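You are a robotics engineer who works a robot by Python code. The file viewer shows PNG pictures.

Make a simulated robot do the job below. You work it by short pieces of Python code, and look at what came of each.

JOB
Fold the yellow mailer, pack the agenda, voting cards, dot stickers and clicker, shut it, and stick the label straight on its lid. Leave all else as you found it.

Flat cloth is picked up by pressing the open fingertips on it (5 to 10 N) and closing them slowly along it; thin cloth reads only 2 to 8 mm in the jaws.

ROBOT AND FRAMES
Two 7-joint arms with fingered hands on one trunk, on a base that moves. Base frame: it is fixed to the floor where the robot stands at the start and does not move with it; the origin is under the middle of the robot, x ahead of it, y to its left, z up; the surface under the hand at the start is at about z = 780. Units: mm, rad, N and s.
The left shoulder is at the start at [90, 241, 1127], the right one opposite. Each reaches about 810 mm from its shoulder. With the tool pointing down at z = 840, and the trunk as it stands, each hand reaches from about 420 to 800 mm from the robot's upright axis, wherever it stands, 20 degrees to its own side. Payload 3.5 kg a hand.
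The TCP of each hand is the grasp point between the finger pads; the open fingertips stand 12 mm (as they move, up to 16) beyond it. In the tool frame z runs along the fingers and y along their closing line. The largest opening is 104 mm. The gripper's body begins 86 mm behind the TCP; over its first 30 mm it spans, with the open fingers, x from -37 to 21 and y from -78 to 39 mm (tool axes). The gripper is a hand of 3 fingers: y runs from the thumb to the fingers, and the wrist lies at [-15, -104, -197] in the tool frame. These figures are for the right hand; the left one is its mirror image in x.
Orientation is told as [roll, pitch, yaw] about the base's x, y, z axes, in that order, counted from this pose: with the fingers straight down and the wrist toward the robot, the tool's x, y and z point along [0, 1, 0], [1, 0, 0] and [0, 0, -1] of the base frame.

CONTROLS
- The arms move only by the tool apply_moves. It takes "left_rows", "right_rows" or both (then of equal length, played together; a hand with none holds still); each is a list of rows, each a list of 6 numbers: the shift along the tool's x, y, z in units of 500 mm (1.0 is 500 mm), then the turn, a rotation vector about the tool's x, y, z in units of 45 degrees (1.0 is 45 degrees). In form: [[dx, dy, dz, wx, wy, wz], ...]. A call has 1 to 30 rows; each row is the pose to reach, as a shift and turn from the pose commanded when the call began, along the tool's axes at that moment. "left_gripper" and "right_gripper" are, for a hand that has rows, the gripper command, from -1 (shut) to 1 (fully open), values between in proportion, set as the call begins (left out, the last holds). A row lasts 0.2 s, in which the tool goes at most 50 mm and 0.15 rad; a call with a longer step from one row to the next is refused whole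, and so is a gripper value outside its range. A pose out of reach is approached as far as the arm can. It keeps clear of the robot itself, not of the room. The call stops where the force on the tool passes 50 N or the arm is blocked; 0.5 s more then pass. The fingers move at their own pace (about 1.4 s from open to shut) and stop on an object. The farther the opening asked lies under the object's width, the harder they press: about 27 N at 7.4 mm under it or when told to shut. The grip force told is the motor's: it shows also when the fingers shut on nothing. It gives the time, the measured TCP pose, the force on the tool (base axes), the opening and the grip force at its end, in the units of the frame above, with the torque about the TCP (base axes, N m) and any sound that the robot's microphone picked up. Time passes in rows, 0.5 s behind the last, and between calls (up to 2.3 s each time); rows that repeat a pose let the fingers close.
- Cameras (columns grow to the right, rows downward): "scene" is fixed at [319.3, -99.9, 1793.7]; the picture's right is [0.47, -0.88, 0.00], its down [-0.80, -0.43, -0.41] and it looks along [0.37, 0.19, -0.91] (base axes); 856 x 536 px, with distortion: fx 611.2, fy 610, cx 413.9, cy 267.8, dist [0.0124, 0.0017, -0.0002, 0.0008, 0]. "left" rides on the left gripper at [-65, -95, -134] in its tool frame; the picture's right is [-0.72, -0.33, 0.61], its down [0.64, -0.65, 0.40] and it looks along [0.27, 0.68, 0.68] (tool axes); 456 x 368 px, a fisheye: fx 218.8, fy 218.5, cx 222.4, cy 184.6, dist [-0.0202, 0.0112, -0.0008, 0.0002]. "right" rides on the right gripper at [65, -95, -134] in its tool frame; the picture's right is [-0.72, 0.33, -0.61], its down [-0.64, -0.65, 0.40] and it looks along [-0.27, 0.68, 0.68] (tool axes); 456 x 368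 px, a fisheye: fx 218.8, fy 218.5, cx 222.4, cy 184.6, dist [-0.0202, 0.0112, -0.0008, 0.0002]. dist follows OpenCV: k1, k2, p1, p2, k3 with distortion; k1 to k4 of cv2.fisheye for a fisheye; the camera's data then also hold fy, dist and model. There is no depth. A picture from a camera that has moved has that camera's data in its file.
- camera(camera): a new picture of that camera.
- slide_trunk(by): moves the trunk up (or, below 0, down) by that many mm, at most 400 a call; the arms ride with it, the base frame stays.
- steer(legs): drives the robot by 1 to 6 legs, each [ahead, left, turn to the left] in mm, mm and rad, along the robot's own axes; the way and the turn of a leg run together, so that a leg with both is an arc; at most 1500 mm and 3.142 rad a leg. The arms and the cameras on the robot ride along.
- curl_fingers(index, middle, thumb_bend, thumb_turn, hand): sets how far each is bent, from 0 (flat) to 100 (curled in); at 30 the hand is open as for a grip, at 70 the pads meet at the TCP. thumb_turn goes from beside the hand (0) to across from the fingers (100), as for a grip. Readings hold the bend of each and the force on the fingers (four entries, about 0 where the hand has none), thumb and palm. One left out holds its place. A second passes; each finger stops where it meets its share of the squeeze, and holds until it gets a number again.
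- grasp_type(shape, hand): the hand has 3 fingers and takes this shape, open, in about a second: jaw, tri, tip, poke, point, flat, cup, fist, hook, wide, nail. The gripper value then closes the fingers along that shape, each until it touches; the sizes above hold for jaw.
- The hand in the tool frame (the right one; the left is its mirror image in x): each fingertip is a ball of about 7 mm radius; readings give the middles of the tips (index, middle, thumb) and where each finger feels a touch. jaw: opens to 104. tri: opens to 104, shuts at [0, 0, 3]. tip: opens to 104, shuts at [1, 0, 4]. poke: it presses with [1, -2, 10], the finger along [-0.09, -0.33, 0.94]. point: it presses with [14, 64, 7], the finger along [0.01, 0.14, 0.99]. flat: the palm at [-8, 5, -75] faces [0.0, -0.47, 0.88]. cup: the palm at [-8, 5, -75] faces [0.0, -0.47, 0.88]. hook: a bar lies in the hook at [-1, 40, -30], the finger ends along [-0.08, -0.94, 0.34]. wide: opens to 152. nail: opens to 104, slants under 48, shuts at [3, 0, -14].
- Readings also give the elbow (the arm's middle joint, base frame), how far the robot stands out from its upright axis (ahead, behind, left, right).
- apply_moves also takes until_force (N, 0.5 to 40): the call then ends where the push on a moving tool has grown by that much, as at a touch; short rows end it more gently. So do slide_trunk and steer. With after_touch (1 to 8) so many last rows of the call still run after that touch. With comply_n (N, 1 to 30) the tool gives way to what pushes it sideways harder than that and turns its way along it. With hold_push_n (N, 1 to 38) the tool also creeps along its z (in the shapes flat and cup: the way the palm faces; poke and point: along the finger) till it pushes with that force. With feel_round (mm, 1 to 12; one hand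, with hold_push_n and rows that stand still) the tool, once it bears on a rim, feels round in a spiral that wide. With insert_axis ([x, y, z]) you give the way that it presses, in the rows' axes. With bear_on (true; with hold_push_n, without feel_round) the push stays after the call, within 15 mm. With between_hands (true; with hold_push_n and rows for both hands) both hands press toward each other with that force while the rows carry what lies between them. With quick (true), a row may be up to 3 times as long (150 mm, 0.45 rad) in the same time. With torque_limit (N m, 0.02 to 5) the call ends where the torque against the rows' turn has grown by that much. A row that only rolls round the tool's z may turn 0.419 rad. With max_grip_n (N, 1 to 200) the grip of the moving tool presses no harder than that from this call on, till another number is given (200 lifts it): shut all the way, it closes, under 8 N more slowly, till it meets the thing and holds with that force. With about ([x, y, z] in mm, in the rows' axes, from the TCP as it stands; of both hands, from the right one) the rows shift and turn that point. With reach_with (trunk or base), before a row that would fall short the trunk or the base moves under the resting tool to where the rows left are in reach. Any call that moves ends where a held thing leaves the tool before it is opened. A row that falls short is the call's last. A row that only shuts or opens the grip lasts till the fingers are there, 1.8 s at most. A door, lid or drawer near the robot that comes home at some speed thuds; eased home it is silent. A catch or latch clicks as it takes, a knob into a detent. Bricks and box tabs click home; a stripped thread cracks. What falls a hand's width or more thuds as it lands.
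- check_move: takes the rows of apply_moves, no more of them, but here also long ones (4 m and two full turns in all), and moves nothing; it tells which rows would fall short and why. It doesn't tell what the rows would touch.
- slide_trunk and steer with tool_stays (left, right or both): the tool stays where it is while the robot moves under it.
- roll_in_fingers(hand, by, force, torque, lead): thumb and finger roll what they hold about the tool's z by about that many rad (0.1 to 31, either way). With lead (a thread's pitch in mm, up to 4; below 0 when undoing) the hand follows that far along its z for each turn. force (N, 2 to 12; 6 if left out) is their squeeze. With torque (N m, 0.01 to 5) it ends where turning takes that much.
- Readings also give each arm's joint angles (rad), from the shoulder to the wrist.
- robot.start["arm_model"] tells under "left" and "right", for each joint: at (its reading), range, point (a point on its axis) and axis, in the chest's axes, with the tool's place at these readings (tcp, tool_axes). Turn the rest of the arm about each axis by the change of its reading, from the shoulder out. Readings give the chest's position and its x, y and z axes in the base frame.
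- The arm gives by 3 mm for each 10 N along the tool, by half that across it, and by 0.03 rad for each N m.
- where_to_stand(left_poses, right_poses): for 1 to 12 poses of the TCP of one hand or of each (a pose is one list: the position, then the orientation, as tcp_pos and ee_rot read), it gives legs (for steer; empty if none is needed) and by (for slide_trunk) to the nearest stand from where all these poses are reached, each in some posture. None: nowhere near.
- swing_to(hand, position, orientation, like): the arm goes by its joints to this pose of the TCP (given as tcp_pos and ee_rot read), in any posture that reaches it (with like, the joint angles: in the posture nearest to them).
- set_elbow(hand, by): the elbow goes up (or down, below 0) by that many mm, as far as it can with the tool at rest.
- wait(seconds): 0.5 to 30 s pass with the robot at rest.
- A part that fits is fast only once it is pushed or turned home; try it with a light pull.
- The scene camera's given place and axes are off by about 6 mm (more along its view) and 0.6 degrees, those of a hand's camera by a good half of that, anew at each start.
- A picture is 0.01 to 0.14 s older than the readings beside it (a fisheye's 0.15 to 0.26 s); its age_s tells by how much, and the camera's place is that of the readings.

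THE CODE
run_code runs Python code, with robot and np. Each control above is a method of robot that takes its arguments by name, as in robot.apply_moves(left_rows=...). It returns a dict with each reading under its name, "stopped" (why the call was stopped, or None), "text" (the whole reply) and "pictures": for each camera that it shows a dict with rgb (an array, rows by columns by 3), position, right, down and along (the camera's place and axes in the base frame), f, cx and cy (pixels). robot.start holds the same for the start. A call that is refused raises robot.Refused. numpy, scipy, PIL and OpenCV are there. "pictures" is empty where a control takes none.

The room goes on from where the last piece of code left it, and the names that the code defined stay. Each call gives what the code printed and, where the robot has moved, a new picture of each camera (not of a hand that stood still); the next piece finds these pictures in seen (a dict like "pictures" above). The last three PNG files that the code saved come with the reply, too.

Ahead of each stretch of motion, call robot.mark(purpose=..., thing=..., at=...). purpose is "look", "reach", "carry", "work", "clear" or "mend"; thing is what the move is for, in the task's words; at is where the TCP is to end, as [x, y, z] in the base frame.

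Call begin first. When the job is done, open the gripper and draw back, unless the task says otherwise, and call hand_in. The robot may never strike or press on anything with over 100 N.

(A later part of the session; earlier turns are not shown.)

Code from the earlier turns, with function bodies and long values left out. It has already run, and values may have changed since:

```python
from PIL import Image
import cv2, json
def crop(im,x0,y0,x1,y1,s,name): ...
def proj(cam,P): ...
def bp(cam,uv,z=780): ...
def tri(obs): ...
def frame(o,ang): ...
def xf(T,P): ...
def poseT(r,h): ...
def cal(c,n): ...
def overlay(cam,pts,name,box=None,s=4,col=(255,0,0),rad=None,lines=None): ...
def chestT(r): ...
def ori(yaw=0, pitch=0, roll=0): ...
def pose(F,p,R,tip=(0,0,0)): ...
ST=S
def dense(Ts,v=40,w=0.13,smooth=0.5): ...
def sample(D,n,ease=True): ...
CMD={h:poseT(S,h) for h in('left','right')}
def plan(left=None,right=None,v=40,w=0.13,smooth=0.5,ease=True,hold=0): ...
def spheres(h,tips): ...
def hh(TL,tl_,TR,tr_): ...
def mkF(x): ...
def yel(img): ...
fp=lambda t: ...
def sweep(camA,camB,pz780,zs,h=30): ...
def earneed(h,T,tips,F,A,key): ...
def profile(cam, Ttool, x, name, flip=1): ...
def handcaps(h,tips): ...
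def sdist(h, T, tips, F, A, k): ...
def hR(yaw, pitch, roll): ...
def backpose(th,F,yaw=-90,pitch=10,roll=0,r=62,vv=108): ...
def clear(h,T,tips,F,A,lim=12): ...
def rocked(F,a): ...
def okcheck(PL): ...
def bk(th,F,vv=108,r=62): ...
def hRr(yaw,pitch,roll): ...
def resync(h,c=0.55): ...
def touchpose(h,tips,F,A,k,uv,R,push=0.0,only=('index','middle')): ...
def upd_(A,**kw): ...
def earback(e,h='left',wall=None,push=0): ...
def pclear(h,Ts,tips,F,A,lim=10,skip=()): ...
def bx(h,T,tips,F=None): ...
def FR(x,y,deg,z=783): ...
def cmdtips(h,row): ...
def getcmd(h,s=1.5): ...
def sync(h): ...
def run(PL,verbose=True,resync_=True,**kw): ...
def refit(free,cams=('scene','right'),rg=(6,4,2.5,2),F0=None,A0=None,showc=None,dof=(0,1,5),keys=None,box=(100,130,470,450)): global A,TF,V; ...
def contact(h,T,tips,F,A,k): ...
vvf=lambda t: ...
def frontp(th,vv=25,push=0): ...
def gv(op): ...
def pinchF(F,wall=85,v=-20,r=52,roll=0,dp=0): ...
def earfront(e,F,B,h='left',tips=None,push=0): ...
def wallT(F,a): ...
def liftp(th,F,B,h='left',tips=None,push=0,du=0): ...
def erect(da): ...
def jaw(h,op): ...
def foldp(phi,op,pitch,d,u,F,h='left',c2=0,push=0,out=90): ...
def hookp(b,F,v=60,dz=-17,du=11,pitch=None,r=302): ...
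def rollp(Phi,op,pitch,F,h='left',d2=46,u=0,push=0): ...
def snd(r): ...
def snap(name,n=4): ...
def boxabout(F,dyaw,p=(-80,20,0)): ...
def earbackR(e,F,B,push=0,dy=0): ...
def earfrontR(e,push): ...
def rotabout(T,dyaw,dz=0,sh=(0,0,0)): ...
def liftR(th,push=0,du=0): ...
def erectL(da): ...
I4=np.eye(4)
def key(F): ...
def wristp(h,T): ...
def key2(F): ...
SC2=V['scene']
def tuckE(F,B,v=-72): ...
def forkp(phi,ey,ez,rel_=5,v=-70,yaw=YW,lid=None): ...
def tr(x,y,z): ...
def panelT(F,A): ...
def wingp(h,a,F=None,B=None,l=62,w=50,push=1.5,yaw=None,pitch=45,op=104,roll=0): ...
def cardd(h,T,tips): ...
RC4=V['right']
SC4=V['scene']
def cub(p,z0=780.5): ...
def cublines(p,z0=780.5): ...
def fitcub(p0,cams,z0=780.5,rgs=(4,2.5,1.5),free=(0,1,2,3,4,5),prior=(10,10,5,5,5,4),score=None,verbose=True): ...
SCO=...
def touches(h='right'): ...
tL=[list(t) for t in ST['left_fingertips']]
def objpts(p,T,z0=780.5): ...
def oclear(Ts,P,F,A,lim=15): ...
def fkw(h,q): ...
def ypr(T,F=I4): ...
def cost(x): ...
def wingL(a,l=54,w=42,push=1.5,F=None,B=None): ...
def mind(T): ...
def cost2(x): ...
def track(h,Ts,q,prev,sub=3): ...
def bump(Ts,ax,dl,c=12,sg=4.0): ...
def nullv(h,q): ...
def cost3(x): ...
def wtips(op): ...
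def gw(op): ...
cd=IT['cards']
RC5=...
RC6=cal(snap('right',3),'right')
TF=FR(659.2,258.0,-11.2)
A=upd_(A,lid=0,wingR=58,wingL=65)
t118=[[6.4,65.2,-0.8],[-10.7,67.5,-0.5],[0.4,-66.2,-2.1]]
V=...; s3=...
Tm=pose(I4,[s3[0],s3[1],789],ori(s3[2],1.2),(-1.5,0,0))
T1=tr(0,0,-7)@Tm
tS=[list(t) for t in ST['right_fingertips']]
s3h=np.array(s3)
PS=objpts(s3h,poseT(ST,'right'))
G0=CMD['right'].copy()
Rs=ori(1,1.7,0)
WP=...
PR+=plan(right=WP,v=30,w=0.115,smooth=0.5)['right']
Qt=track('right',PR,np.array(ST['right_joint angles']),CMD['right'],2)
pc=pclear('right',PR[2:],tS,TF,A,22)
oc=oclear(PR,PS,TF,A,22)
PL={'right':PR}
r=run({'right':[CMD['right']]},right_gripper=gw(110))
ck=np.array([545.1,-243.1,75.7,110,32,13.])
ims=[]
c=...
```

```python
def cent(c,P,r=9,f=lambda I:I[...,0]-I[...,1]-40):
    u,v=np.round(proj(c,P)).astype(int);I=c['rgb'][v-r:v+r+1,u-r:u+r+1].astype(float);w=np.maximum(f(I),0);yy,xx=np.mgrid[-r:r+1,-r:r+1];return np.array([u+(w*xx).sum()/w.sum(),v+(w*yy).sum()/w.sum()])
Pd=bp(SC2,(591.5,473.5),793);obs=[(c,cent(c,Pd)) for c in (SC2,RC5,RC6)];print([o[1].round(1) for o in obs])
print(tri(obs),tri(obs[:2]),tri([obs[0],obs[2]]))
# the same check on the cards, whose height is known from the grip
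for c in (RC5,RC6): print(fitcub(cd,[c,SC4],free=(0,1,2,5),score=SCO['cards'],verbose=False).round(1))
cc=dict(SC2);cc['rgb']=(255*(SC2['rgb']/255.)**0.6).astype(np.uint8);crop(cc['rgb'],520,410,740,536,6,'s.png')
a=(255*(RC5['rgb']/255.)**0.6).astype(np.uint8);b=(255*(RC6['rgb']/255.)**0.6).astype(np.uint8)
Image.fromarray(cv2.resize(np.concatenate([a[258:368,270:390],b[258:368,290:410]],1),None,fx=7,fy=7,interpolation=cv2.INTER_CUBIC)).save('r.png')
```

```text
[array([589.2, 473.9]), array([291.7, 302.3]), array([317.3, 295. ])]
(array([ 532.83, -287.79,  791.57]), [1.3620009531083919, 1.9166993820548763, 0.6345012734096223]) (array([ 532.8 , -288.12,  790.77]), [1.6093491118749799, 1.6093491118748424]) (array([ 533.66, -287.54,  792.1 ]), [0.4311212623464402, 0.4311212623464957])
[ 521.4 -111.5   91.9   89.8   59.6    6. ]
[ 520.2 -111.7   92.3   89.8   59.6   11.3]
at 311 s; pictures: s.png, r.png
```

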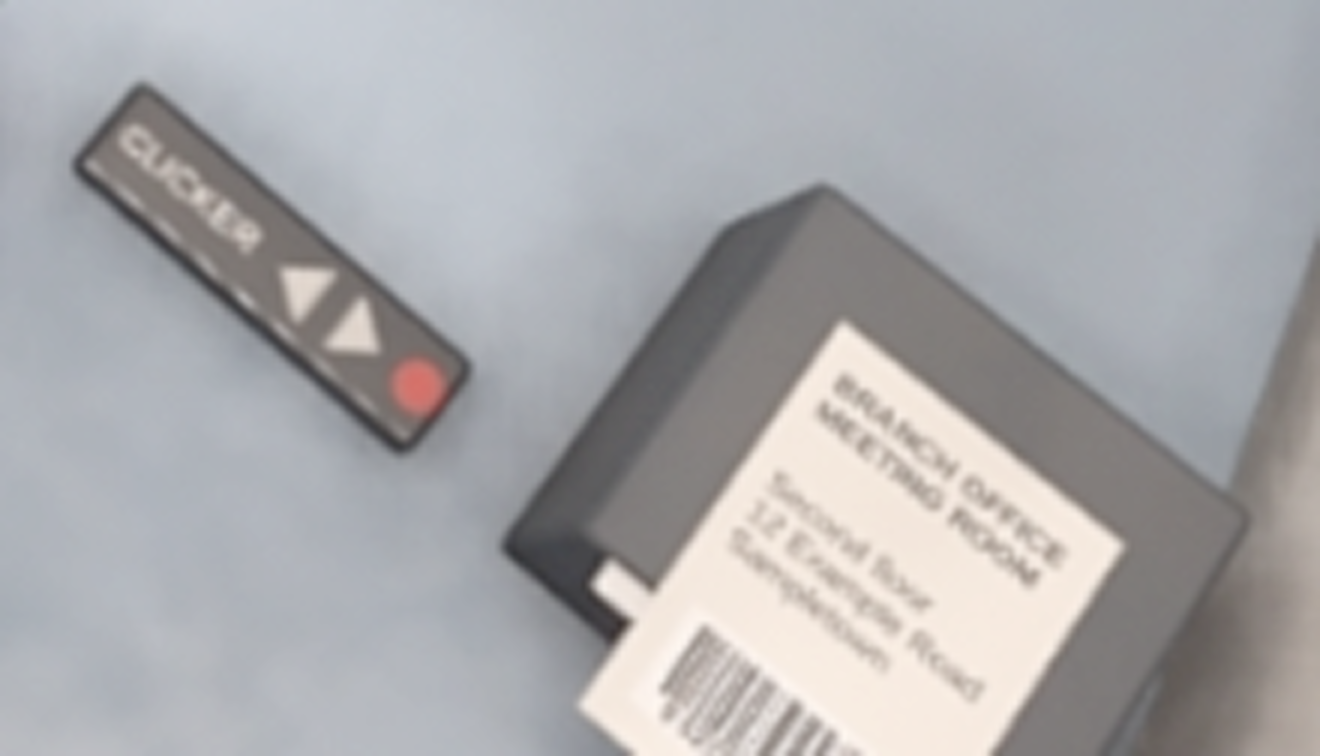

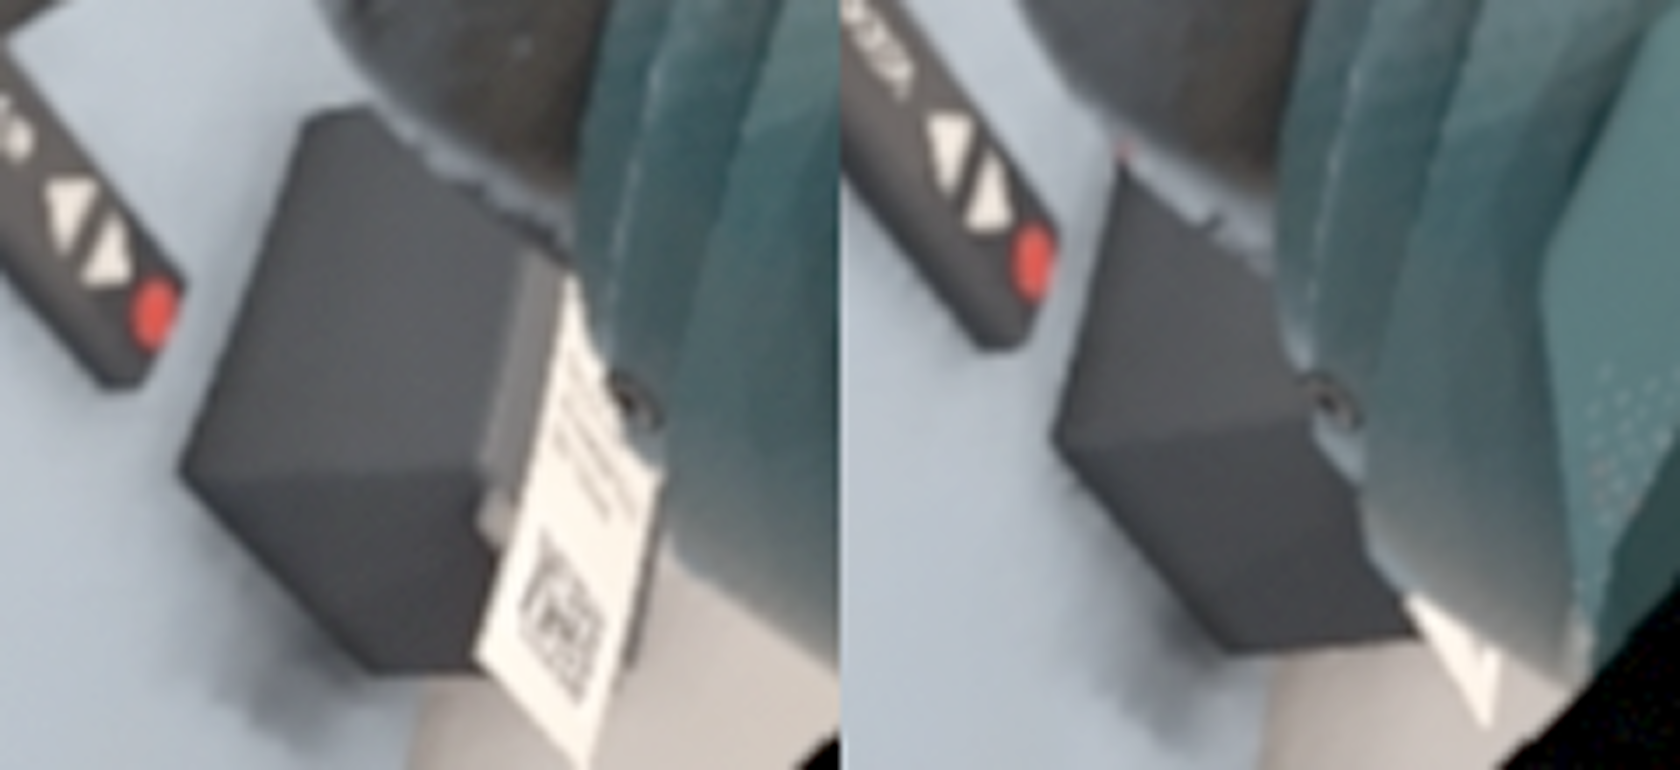

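```python
d0=bp(SC2,(520+505/6,410+547/6),780.5);d1=bp(SC2,(520+722/6,410+232/6),780.5);print('dispenser left face',d0.round(),d1.round())
exd=(d1-d0)/np.linalg.norm(d1-d0);TD=frame([d0[0],d0[1],780.5],np.arctan2(exd[1],exd[0]));print(np.degrees(np.arctan2(exd[1],exd[0])),np.linalg.norm(d1-d0))
def dispd(h,T,tips):
    P,Rr,N=spheres(h,tips);Q=xf(np.linalg.inv(TD)@T,P)
    a=np.linalg.norm(np.maximum(np.maximum(np.array([0,-135,0])-Q,Q-[125,0,74]),0),axis=1)-Rr;b=np.linalg.norm(np.maximum(np.maximum(np.array([-40,-110,72])-Q,Q-[90,-20,76]),0),axis=1)-Rr
    return N[a.argmin()],round(a.min()),N[b.argmin()],round(b.min())
ck=np.array([544.5,-242.6,75.7,110,31,12.]);tO=[list(t) for t in ST['right_fingertips']];CH_=chestT(ST)
GK=pose(I4,[ck[0],ck[1],789],ori(ck[2],1.0),(-1.5,0,0));GKa=tr(0,0,36)@GK
print(dispd('right',GK,wtips(124)),dispd('right',GKa,wtips(124)))
Tn=CMD['right']
WP=[tr(0,0,40)@Tn,pose(TF,[-4,-26,112],ori(2,1.5)),pose(TF,[-66,-85,126],ori(16,-8)),pose(TF,[-66,-200,122],ori(42,-8)),pose(I4,[560,-130,875],ori(62,-2)),pose(I4,[546,-232,850],ori(74,1)),GKa]
PR=plan(right=WP,v=40,w=0.13,smooth=0.45)['right']
Qt=track('right',PR,np.array(ST['right_joint angles']),CMD['right'],2);print(len(PR),Qt.max(0).round(2),Qt.min(0).round(2),Qt[-1].round(2))
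pc=pclear('right',PR,tO,TF,A,22);print(pc,min(min(dispd('right',T,tO)[1::2]) for T in PR))
PL={'right':PR}
if okcheck(PL) and min(v[0] for v in pc.values())>=6:
    robot.mark(purpose='reach',thing='clicker',at=[float(v) for v in GK[:3,3]])
    r=run(PL);print(r['right_elbow'])
    refit(['lid'],cams=('scene','left'),showc=('scene',),rg=(4,2.5,2),box=(200,100,450,350))
    RC8=cal(snap('right',4),'right');cc=dict(RC8);cc['rgb']=(255*(RC8['rgb']/255.)**0.6).astype(np.uint8)
    overlay(cc,xf(poseT(ST,'right'),np.array(ST['right_fingertips'])),'r.png',None,2.5,lines=cublines(ck),rad=7)
```

```text
dispenser left face [ 510. -324.  780.] [ 611. -347.  780.]
-12.497929577051638 103.72429279797775
('thumb', 10, 'thumb1', 45) ('thumb', 10, 'thumb', 36)
18 [ 1.86  1.57 -1.67  2.4   2.37 -0.93  1.88  0.01] [ 1.67  0.32 -1.84  1.23  0.71 -1.58 -1.81  0.  ] [ 1.68  1.45 -1.84  1.23  2.37 -1.32 -1.81  0.  ]
{'front-thumb': (8.0, 0.08), 'back-middle': (12.0, 0.03), 'lid-middle1': (11.0, 0.03), 'wingR-middle1': (20.0, 0.41)} 18
right 18 every row is in reach
t 314.7 stopped: None sound: []
  right [ 541.2 -243.3  825.1] [ 0.06 -1.2  75.52] F [-0.2, 0.8, 0.2] open 106.8 g 0.0 ff [0.0, 0.1, 0.0, 0.0, 0.0, 0.0] q [ 1.53  1.45 -1.67  1.22  2.35 -1.34 -1.8 ]
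[281.9, -253.5, 1102.3]
fit [659.1 258.5 783.    0.    0.  -11.3] {'lid': (np.float64(-0.0), 0.1)} n [489, 551] med 0.72
at 315 s; pictures: scene, right, s.png, r.png
```

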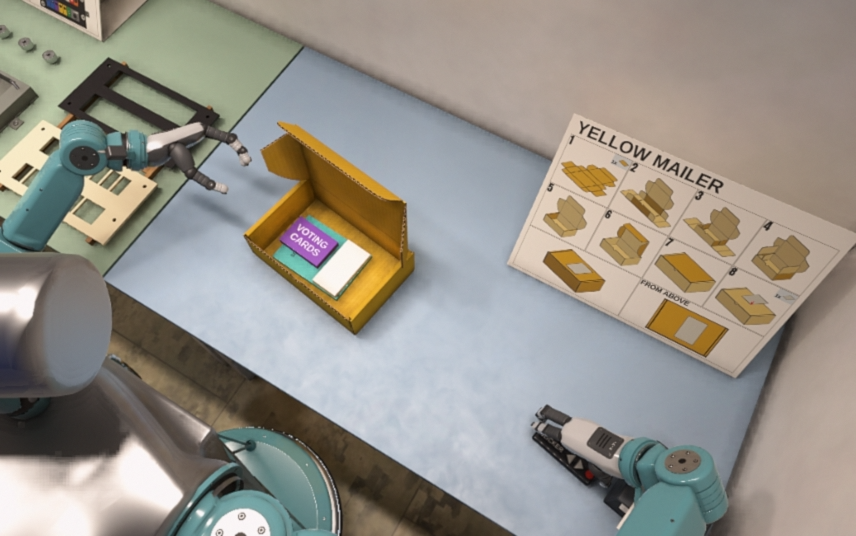

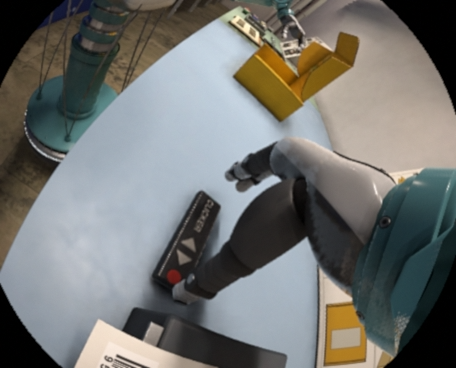

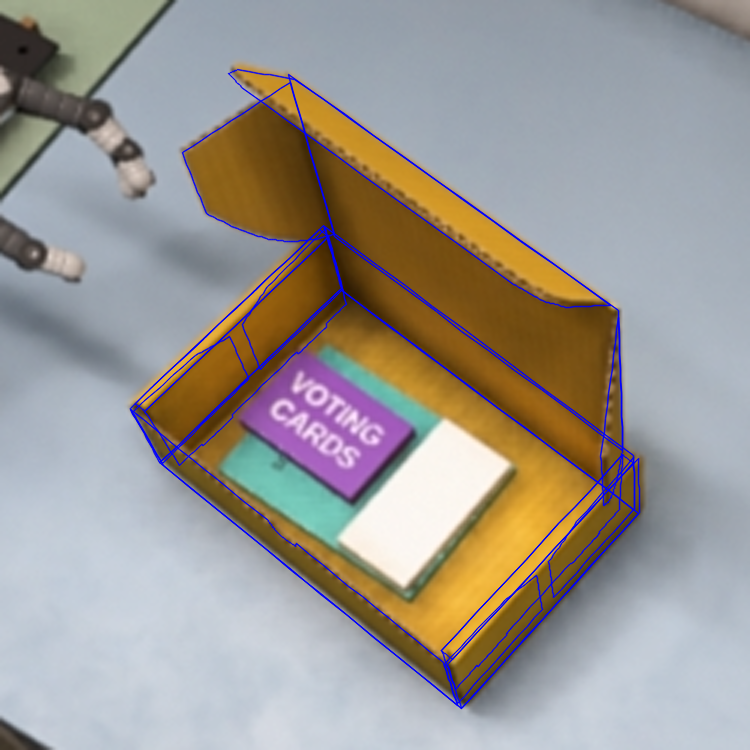

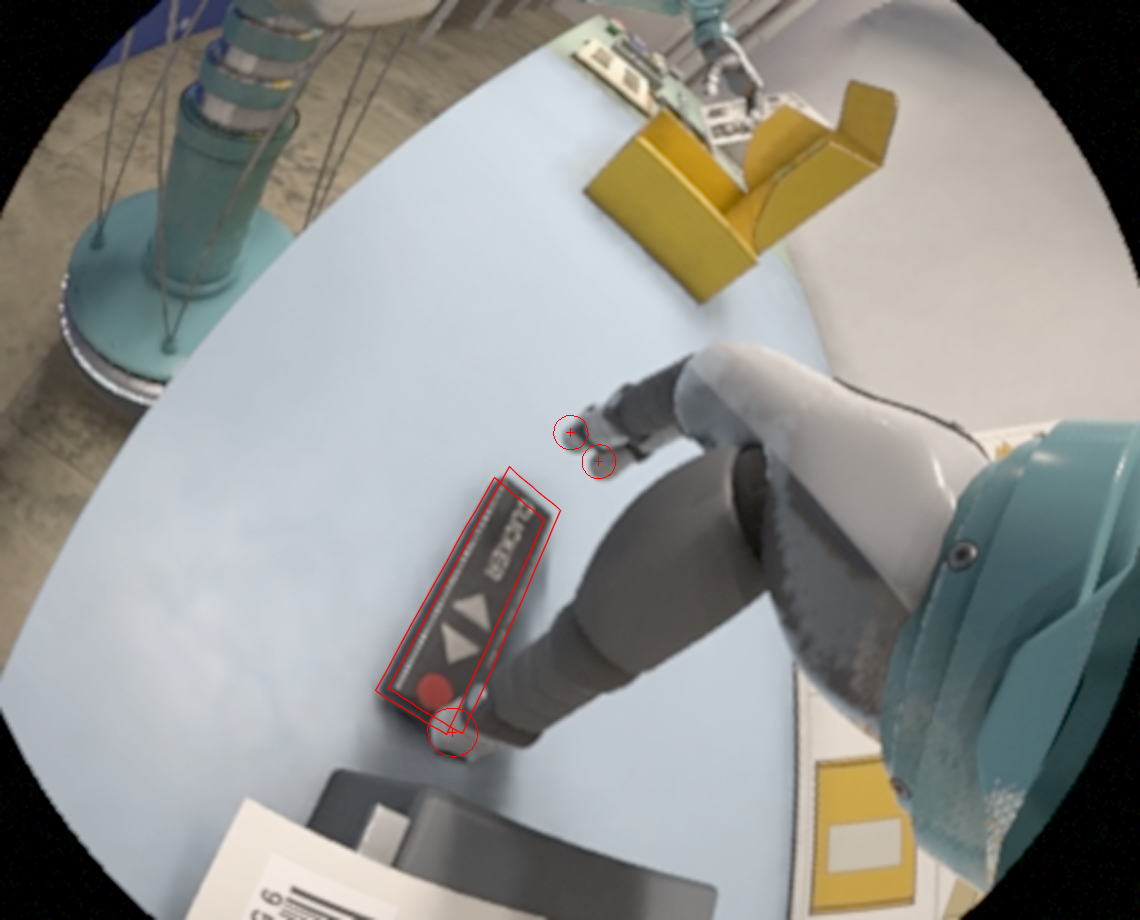

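```python
ckh=ck.copy();ckh[:2]-=2.3*np.array([np.cos(np.radians(75.7)),np.sin(np.radians(75.7))])
off=poseT(ST,'right')[:3,3]-CMD['right'][:3,3];print(off.round(1))
Tm=pose(I4,[ckh[0],ckh[1],789.5],ori(ck[2],1.0),(-2,0,0));T1=tr(0,0,-7)@Tm
r=run({'right':[CMD['right']]+plan(right=[Tm],v=10,w=0.06)['right']},right_gripper=gw(123));touches()
print(xf(np.linalg.inv(frame([ckh[0],ckh[1],780.5],np.radians(ck[2])))@poseT(ST,'right'),np.array(ST['right_fingertips'])).round(1))
c=cal(snap('right',2),'right');cc=dict(c);cc['rgb']=(255*(c['rgb']/255.)**0.6).astype(np.uint8);overlay(cc,xf(poseT(ST,'right'),np.array(r['right_fingertips'])),'r.png',(100,110,330,368),4.5,lines=cublines(ckh),rad=7)
```

```text
[-2. -1.  0.]
t 321.1 stopped: None sound: []
  right [ 542.4 -243.6  789. ] [-0.06 -1.09 75.52] F [0.1, -0.2, 0.3] open 118.4 g 0.0 ff [0.0, 0.0, 0.1, 0.0, 0.0, 0.0] q [ 1.44  1.4  -1.68  1.16  2.4  -1.27 -1.88]
tips [[5.7, 67.0, -0.5], [-11.6, 68.2, -2.9], [0.1, -68.9, -3.7]] z [790.8 793.2 791.4] touch [None, None, None] [None, None, None] [24.0, 25.0, 0.0, 98.0]
[[ 67.8   7.3  10.3]
 [ 68.9 -10.   12.7]
 [-68.1   2.1  10.9]]
at 321 s; pictures: scene, right, r.png
```

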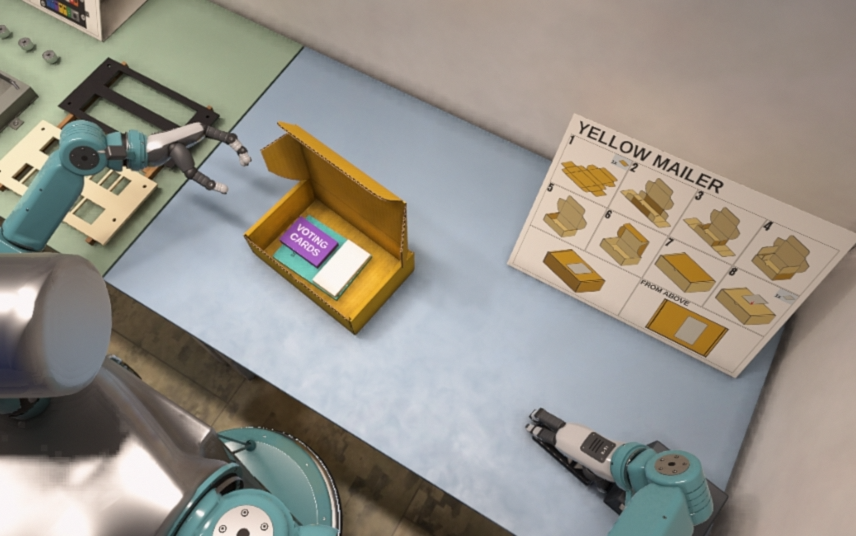

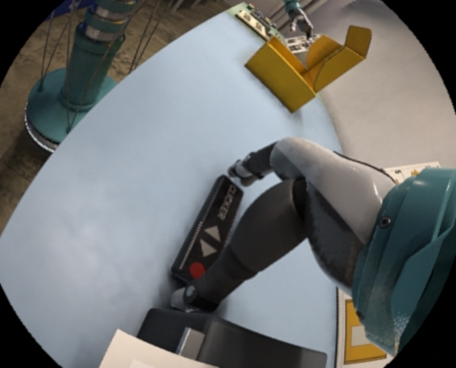

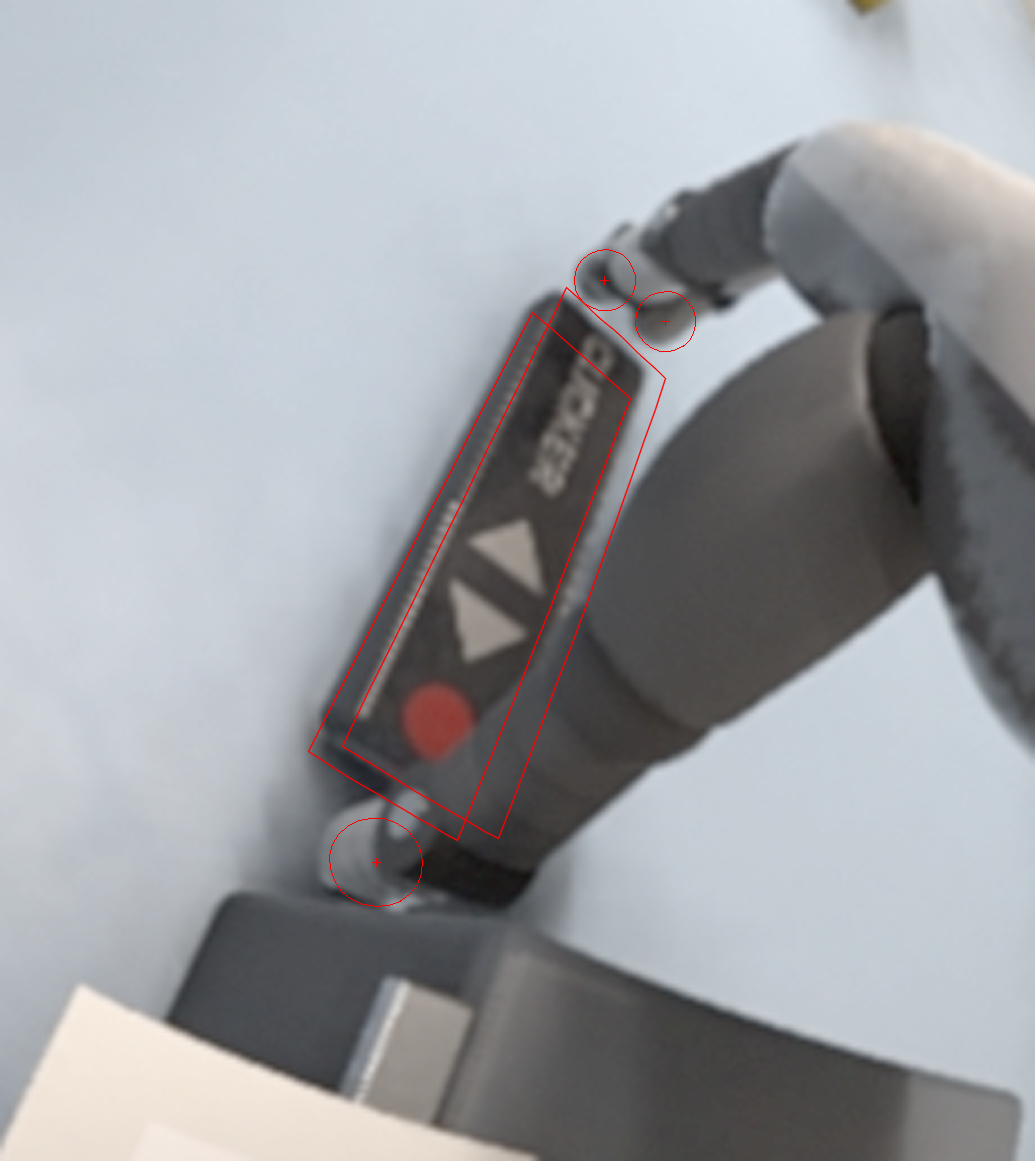

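```python
RC9=c
Tm2=tr(0,0,-2)@Tm;Tm2[:3,3]+=Tm[:3,0]*2;T1=tr(0,0,-7)@Tm2
r=run({'right':[Tm2]+sample(dense([Tm2,T1],2,0.1,0),3,False)},until_force=2.5);touches()
r=run({'right':[CMD['right']]*10},right_gripper=-1.0,max_grip_n=12,hold_push_n=3);touches()
c=cal(snap('right',2),'right');cc=dict(c);cc['rgb']=(255*(c['rgb']/255.)**0.6).astype(np.uint8);overlay(cc,xf(poseT(ST,'right'),np.array(r['right_fingertips'])),'r.png',(100,110,330,368),4.5,lines=cublines(ckh),rad=7)
```

```text
t 322.6 stopped: stopped in row 4 (right hand): the force on the tool changed by as much as was asked; the commanded pose now lies on the row's line, as far along as the tool got sound: []
  right [ 541.5 -243.8  784.3] [-0.11 -1.03 75.57] F [0.3, 0.6, 0.9] open 124.4 g 0.2 ff [0.1, 0.0, 0.0, 0.0, 0.7, 0.1] q [ 1.42  1.4  -1.68  1.16  2.41 -1.26 -1.89]
tips [[6.3, 70.3, -4.5], [-11.6, 68.2, -2.9], [0.1, -68.9, -3.7]] z [790.1 788.5 786.8] touch [None, None, [0.2, -68.5, 3.1]] [None, None, 780.0] [24.0, 25.0, 0.0, 100.0]
t 324.9 stopped: None sound: []
  right [ 540.8 -243.9  788.7] [-0.23 -1.2  75.52] F [0.7, 0.2, 4.4] open 107.4 g 12.2 ff [10.3, 5.2, 0.1, 0.0, 14.6, 0.1] q [ 1.43  1.41 -1.68  1.16  2.4  -1.27 -1.89]
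tips [[6.3, 60.7, 2.5], [-11.1, 61.6, 1.9], [-1.2, -62.2, 0.3]] z [787.4 788.1 787.1] touch [[5.7, 55.0, -3.3], [-10.4, 59.3, 6.6], [-0.2, -55.0, -5.2]] [793.1, 783.4, 792.7] [29.0, 29.0, 34.0, 97.0]
at 325 s; pictures: scene, right, r.png
```

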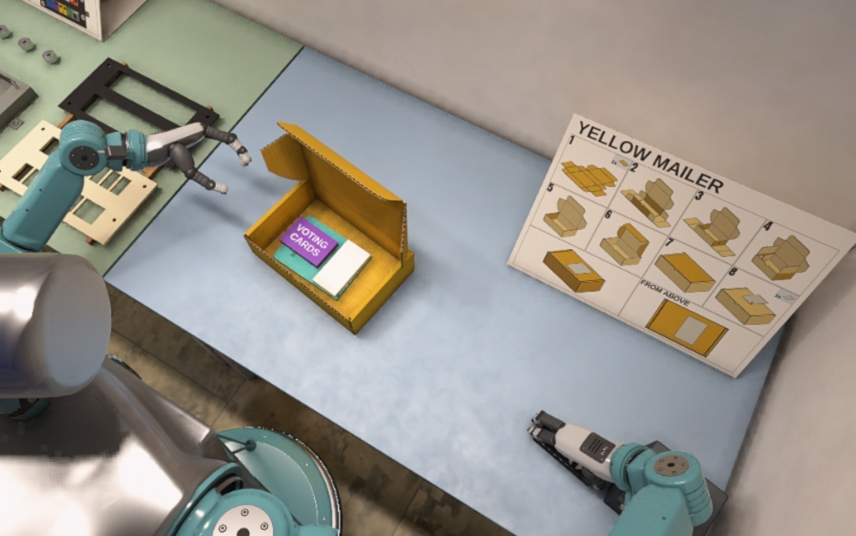

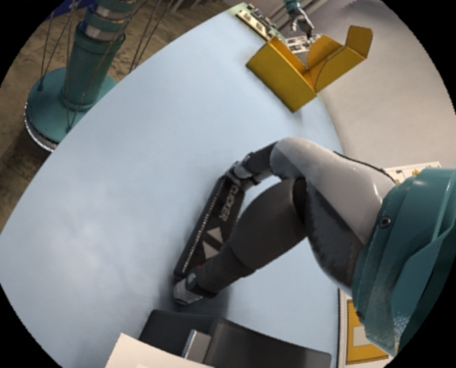

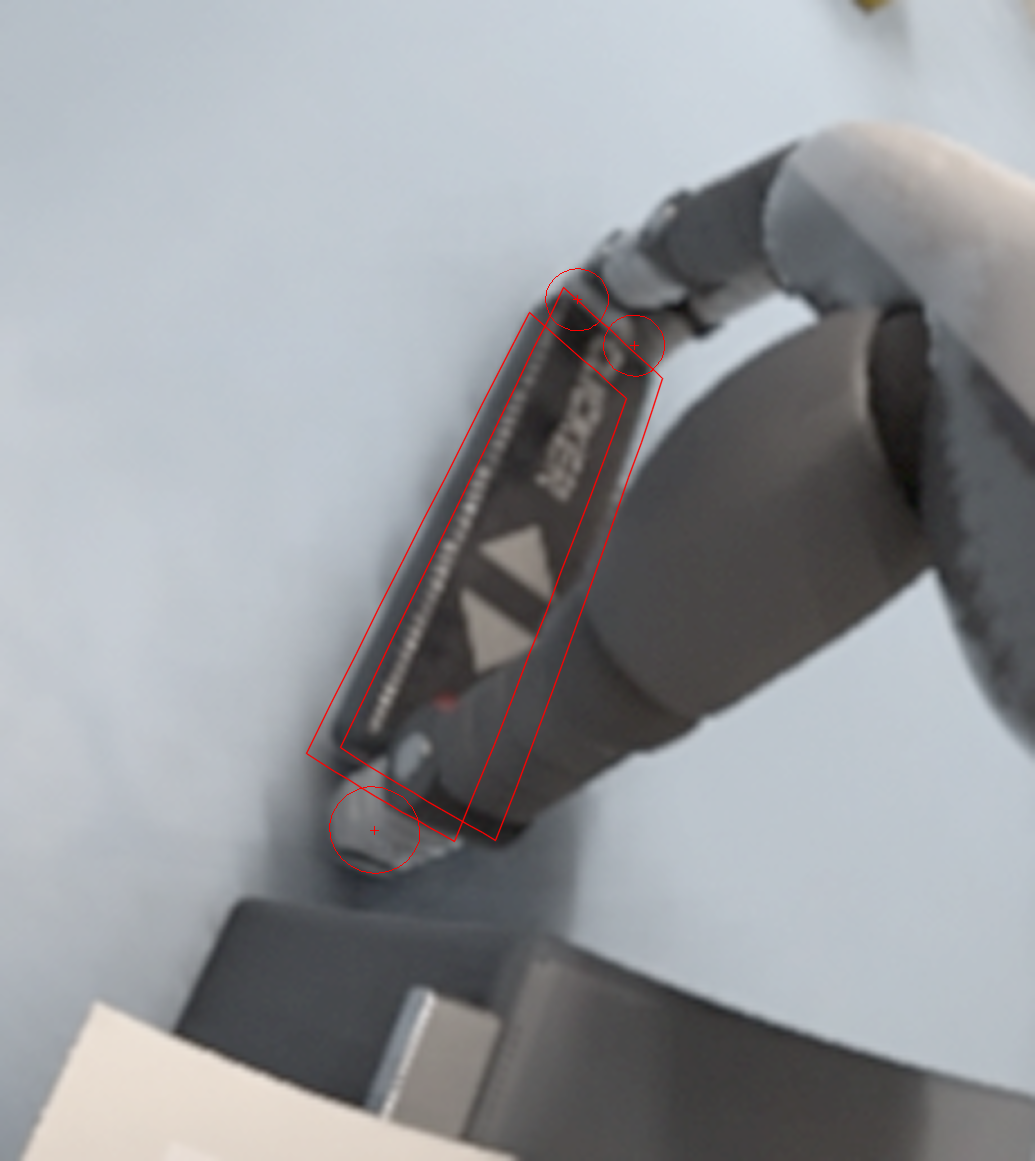

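```python
tK=[list(t) for t in ST['right_fingertips']];CH_=chestT(ST);Tg=poseT(ST,'right');ckh[:2]=xf(Tg,[-2,0,0])[:2];PK=objpts(ckh,Tg)
G0=CMD['right'].copy();Rk=ori(45,1.2,0)
r=run({'right':[tr(0,0.5,4)@G0,tr(0.5,2,10)@G0,tr(1,5,19)@G0]});touches()
WP=[pose(I4,[552,-190,850],ori(70,1)),pose(TF,[-66,-260,112],ori(62,-6)),pose(TF,[-66,-130,124],ori(48,-6)),pose(TF,[-42,-25,122],ori(45,-2)),pose(TF,[-3,33,106],Rk),pose(TF,[0,36,70],Rk),pose(TF,[0,36,36],Rk)]
PR=plan(right=WP,v=32,w=0.115,smooth=0.5)['right']
Qt=track('right',PR,np.array(ST['right_joint angles']),CMD['right'],2);print(len(PR),Qt.max(0).round(2),Qt.min(0).round(2))
pc=pclear('right',PR,tK,TF,A,22);oc=oclear(PR,PK,TF,A,22);print(pc,oc,min(hh(poseT(ST,'left'),tL,T,tK)[2] for T in PR))
PL={'right':PR};print(okcheck(PL))
c=cal(snap('right',2),'right');cc=dict(c);cc['rgb']=(255*(c['rgb']/255.)**0.6).astype(np.uint8);Cw=xf(poseT(ST,'right')@np.linalg.inv(Tg),cub(ckh));overlay(cc,[],'r.png',(100,110,330,368),4,lines=[Cw[[0,1,2,3,0]]]);RC10=c
```

```text
t 325.9 stopped: None sound: []
  right [ 541.  -240.   805.8] [-0.06 -1.03 75.46] F [-1.0, -0.7, -0.9] open 107.3 g 11.4 ff [9.9, 3.7, 0.0, 0.1, 13.7, 0.0] q [ 1.46  1.44 -1.65  1.22  2.37 -1.28 -1.83]
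tips [[6.3, 60.7, 2.5], [-11.1, 59.8, 3.7], [-0.2, -61.8, 0.5]] z [804.4 803.2 804.2] touch [[6.4, 55.4, -2.9], [-11.0, 54.7, 2.5], [-0.3, -55.2, -5.1]] [809.7, 804.3, 809.9] [29.0, 30.0, 34.0, 97.0]
22 [ 1.69  1.58 -1.52  2.36  2.34 -0.95  0.99  0.1 ] [ 1.49  0.37 -1.64  1.3   0.76 -1.26 -1.75  0.  ]
{'lid-middle1': (20.0, 0.98), 'back-middle': (21.0, 0.98), 'inL-index': (22.0, 0.98), 'back-middle1': (20.0, 1.0)} {} 102
right 22 every row is in reach
True
at 326 s; pictures: scene, right, r.png
```

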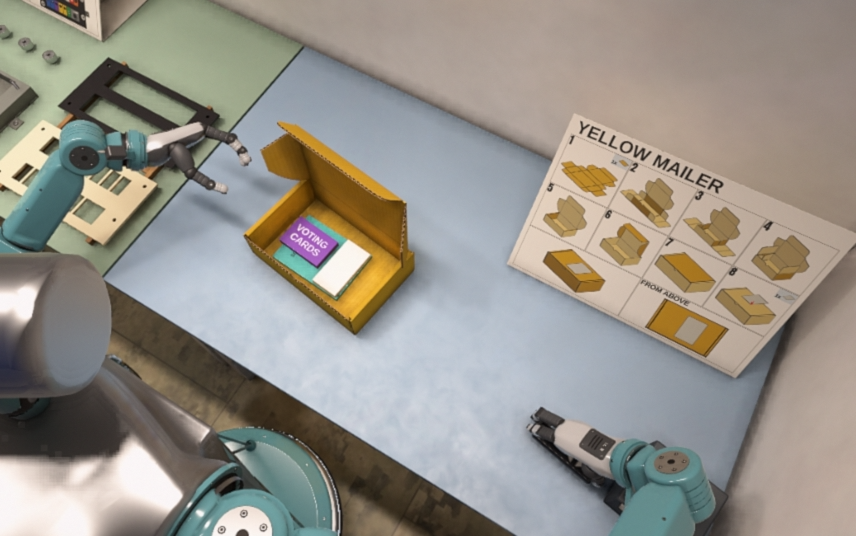

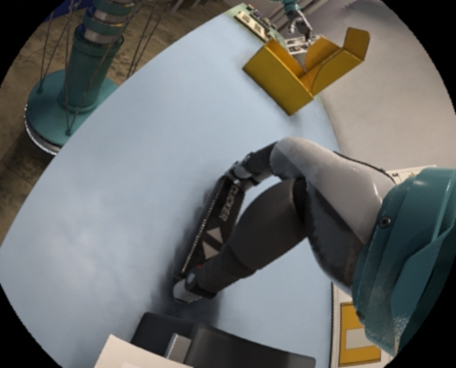

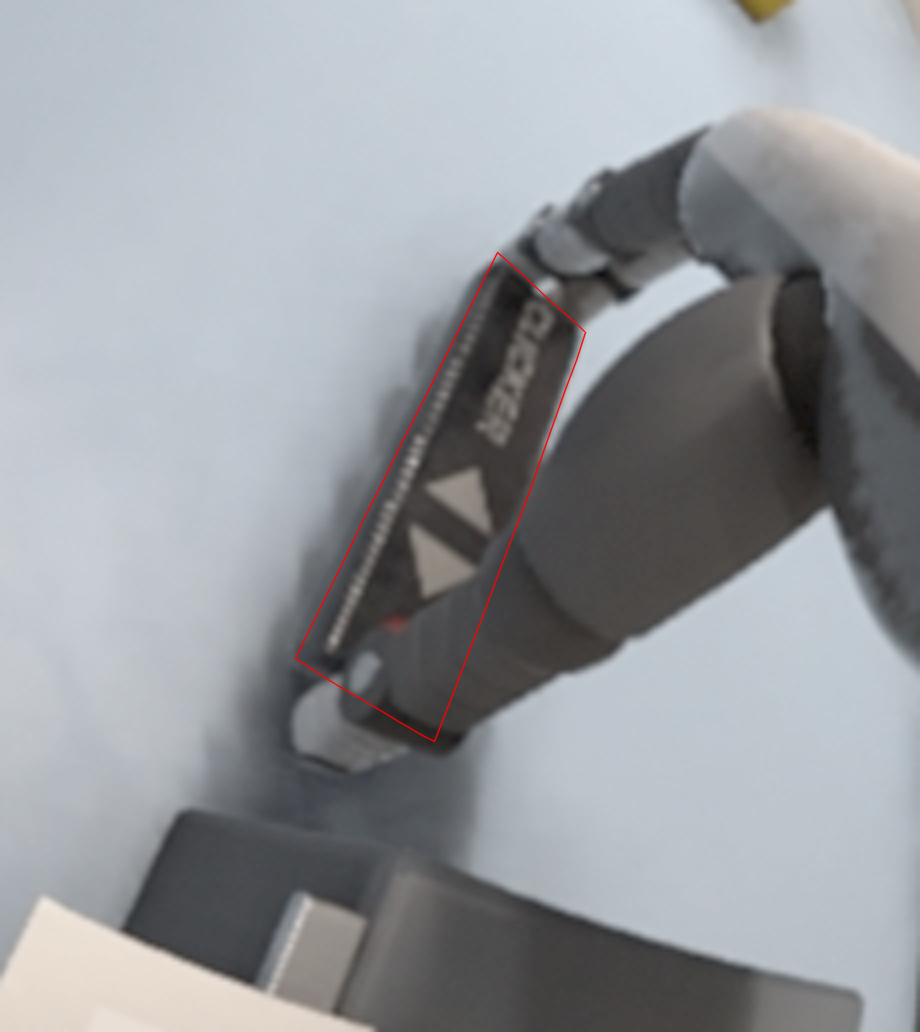

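```python
robot.mark(purpose='carry',thing='clicker',at=[float(v) for v in xf(TF,[0,36,29])])
r=run(PL);touches()
if not r['stopped'] and abs(r['right_contact_force'][2])<3:
    r=run({'right':sample(dense([CMD['right'],pose(TF,[0,36,23],Rk)],3,0.1,0),4,False)},until_force=2.5);touches()
```

```text
t 330.7 stopped: None sound: []
  right [668.1 295.2 819.5] [ 0.   -1.09 33.86] F [0.2, 0.3, 0.0] open 104.8 g 12.1 ff [9.6, 3.5, 0.1, 0.1, 13.0, 0.0] q [ 1.5   0.37 -1.62  1.79  0.76 -1.06  0.97]
tips [[6.3, 59.5, 1.6], [-10.9, 58.7, 2.9], [-1.2, -63.8, -0.1]] z [819.  817.7 818.4] touch [[5.4, 54.2, 0.4], [-11.2, 54.0, 2.3], [-0.2, -56.2, -4.1]] [820.1, 818.2, 822.5] [29.0, 30.0, 21.0, 97.0]
t 331.8 stopped: stopped in row 3 (right hand): the force on the tool changed by as much as was asked; the commanded pose now lies on the row's line, as far along as the tool got sound: []
  right [667.3 293.9 817. ] [ 0.06 -1.32 33.8 ] F [0.3, -0.1, 1.2] open 104.1 g 12.3 ff [10.6, 2.9, 0.0, 0.1, 13.4, 0.0] q [ 1.5   0.37 -1.62  1.79  0.75 -1.05  0.97]
tips [[6.3, 59.5, 1.6], [-10.9, 58.7, 2.9], [0.2, -64.0, 0.4]] z [816.8 815.4 815.1] touch [[6.2, 53.3, -0.9], [-11.1, 53.5, 3.9], [0.5, -56.3, -5.5]] [819.1, 814.3, 821.2] [28.0, 30.0, 30.0, 97.0]
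at 332 s; pictures: scene, right
```

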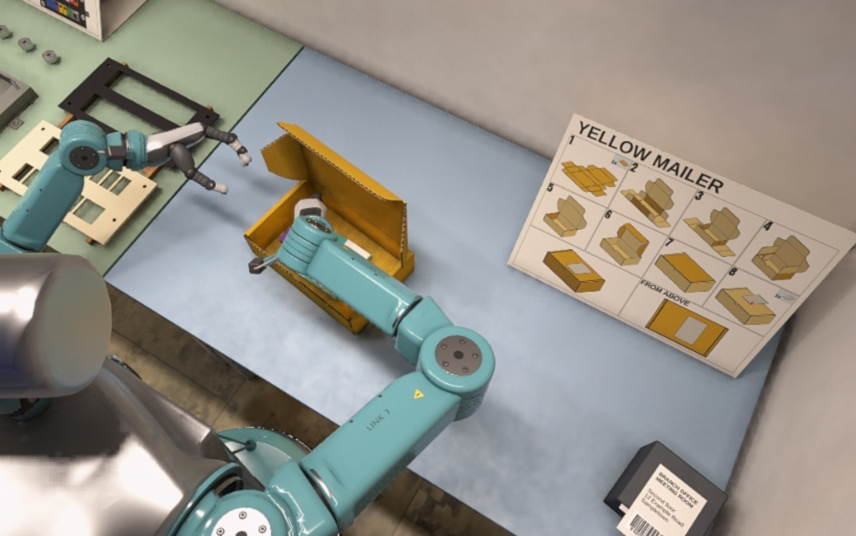

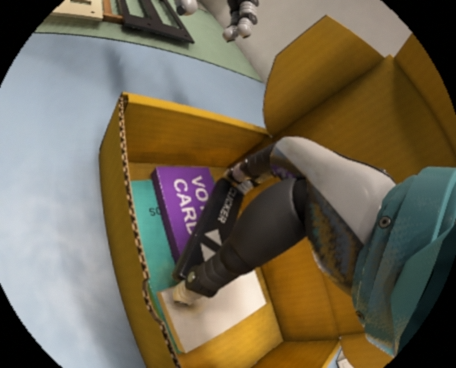

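```python
robot.mark(purpose='clear',thing='clicker',at=[float(v) for v in xf(TF,[0,36,110])])
r=run({'right':[CMD['right']]},right_gripper=gw(120));touches()
refit(['lid','wingL','wingR'],cams=('scene','left','right'),showc=('right',),rg=(4,2.5,2))
CH_=chestT(ST)
tR72=[[6,41.5,3.8],[-11.2,42,4.4],[0,-42.9,3.1]];tL104=[[-5.6,58.3,3.8],[10.8,58.3,4.6],[-0.6,-58.6,2.0]]
def frame2(a,b,p,q,zh):
    # tool points a,b go to p and (toward) q; tool z as near zh as it can be
    def M(d,z): d=d/np.linalg.norm(d);z=z-d*(z@d);z=z/np.linalg.norm(z);return np.c_[np.cross(d,z),d,z]
    R=M(np.array(q,float)-p,np.array(zh,float))@M(np.array(b,float)-a,np.array([0,0,1.])).T;T=np.eye(4);T[:3,:3]=R;T[:3,3]=p-R@np.array(a,float);return T
def Lshape(beta,phi,vth=-119,lift=0,r=46,vi=-88,w=41,tips=None,F=None,zh=(0.15,1,-0.3),wR=95,wL=97):
    F=TF if F is None else F;tips=tR72 if tips is None else tips;B=upd_(A,lid=beta,tuck=phi,wingR=wR,wingL=wL);P=panelT(I4,B)
    pi_=xf(P['tuck'],[312+r,vi,-(1.5+6.5+lift)]);Li=np.linalg.inv(P['lid']);a=xf(Li,pi_);D=np.linalg.norm(np.array(tips[0])-tips[2])
    l=a[0]-np.sqrt(D**2-(vth-vi)**2-(w-a[2])**2);pt=xf(P['lid'],[l,vth,w])
    return F@frame2(tips[0],tips[2],pi_,pt,zh),B,l-156
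def guideL(beta,a=97,l=100,w=33,F=None,yaw=-28,roll=-58,off=7.5):
    F=TF if F is None else F;B=upd_(A,lid=beta,wingL=a);p=xf(panelT(I4,B)['wingL'],[156+l,113+w,-(1.5+off)]);return pose(F,p,ori(yaw,0,roll),tL104[0]),B
for be,ph in ((0,39),(1,50),(4,60),(15,62),(30,62),(45,62),(55,62)):
    T,B,l=Lshape(be,ph);TLg=guideL(be)[0]
    print(be,ph,round(l),bx('right',T,tR72+[[-15,-104,-197]]),ypr(T,TF),clear('right',T,tR72,TF,B,14));print('     L',bx('left',TLg,tL104),clear('left',TLg,tL104,TF,B,14))
```

```text
t 333.2 stopped: None sound: []
  right [667.3 294.  816.7] [ 0.   -1.26 33.86] F [-0.5, -0.3, -0.1] open 116.3 g 0.0 ff [0.0, 0.0, 0.0, 0.1, 0.0, 0.0] q [ 1.5   0.37 -1.62  1.79  0.75 -1.05  0.97]
tips [[6.0, 62.9, 1.3], [-10.9, 66.8, -1.4], [0.4, -68.3, -2.8]] z [816.8 819.6 818. ] touch [None, None, None] [None, None, None] [26.0, 26.0, 4.0, 98.0]
fit [659.7 258.8 783.    0.    0.  -11.6] {'lid': (np.float64(0.2), 0.1), 'wingL': (np.float64(66.3), 0.3), 'wingR': (np.float64(57.9), 0.6)} n [448, 478, 287] med 0.7
0 39 120 [[57.0, -88.0, 269.0], [74.0, -91.0, 265.0], [39.0, -119.0, 192.0], [12.0, -326.0, 212.0]] [51.0, 64.0, 29.0] ['tuck-index -1', 'wingR-thumb -1']
     L [[46.0, 118.0, 172.0], [50.0, 125.0, 158.0], [-55.0, 176.0, 169.0]] ['wingL-index -0']
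1 50 114 [[47.0, -88.0, 263.0], [63.0, -91.0, 261.0], [37.0, -119.0, 185.0], [14.0, -327.0, 201.0]] [62.0, 67.0, 18.0] ['tuck-index -1', 'wingR-thumb -1']
     L [[44.0, 118.0, 171.0], [48.0, 125.0, 157.0], [-57.0, 176.0, 168.0]] ['wingL-index -0']
4 60 107 [[31.0, -88.0, 255.0], [48.0, -90.0, 255.0], [32.0, -119.0, 176.0], [14.0, -328.0, 190.0]] [79.0, 69.0, 2.0] ['tuck-index -1', 'wingR-thumb -1']
     L [[39.0, 118.0, 169.0], [43.0, 125.0, 155.0], [-62.0, 176.0, 166.0]] ['wingL-index -0']
15 62 106 [[-3.0, -88.0, 241.0], [13.0, -89.0, 244.0], [13.0, -119.0, 164.0], [5.0, -328.0, 176.0]] [110.0, 68.0, -27.0] ['tuck-index -1', 'wingR-thumb -1']
     L [[21.0, 118.0, 160.0], [25.0, 125.0, 145.0], [-80.0, 176.0, 157.0]] ['wingL-index -0']
30 62 106 [[-44.0, -88.0, 213.0], [-29.0, -88.0, 220.0], [-9.0, -119.0, 143.0], [-5.0, -328.0, 161.0]] [135.0, 60.0, -51.0] ['tuck-index -1', 'wingR-thumb -1']
     L [[1.0, 118.0, 142.0], [4.0, 125.0, 127.0], [-101.0, 176.0, 138.0]] ['wingL-index -0']
45 62 106 [[-77.0, -88.0, 177.0], [-63.0, -86.0, 187.0], [-24.0, -119.0, 118.0], [-12.0, -327.0, 146.0]] [147.0, 48.0, -61.0] ['tuck-index -1', 'wingR-thumb -1']
     L [[-15.0, 118.0, 119.0], [-11.0, 125.0, 104.0], [-116.0, 176.0, 115.0]] ['wingL-index -0']
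55 62 106 [[-92.0, -88.0, 148.0], [-81.0, -86.0, 160.0], [-30.0, -119.0, 99.0], [-17.0, -325.0, 137.0]] [152.0, 39.0, -65.0] ['tuck-index -1', 'wingR-thumb -1']
     L [[-21.0, 118.0, 102.0], [-18.0, 125.0, 87.0], [-123.0, 176.0, 98.0]] ['fearL-middle 14', 'outL-middle 5', 'topL-middle 4', 'inL-middle 9', 'wingL-index -0']
at 333 s; pictures: scene, right, r.png
```

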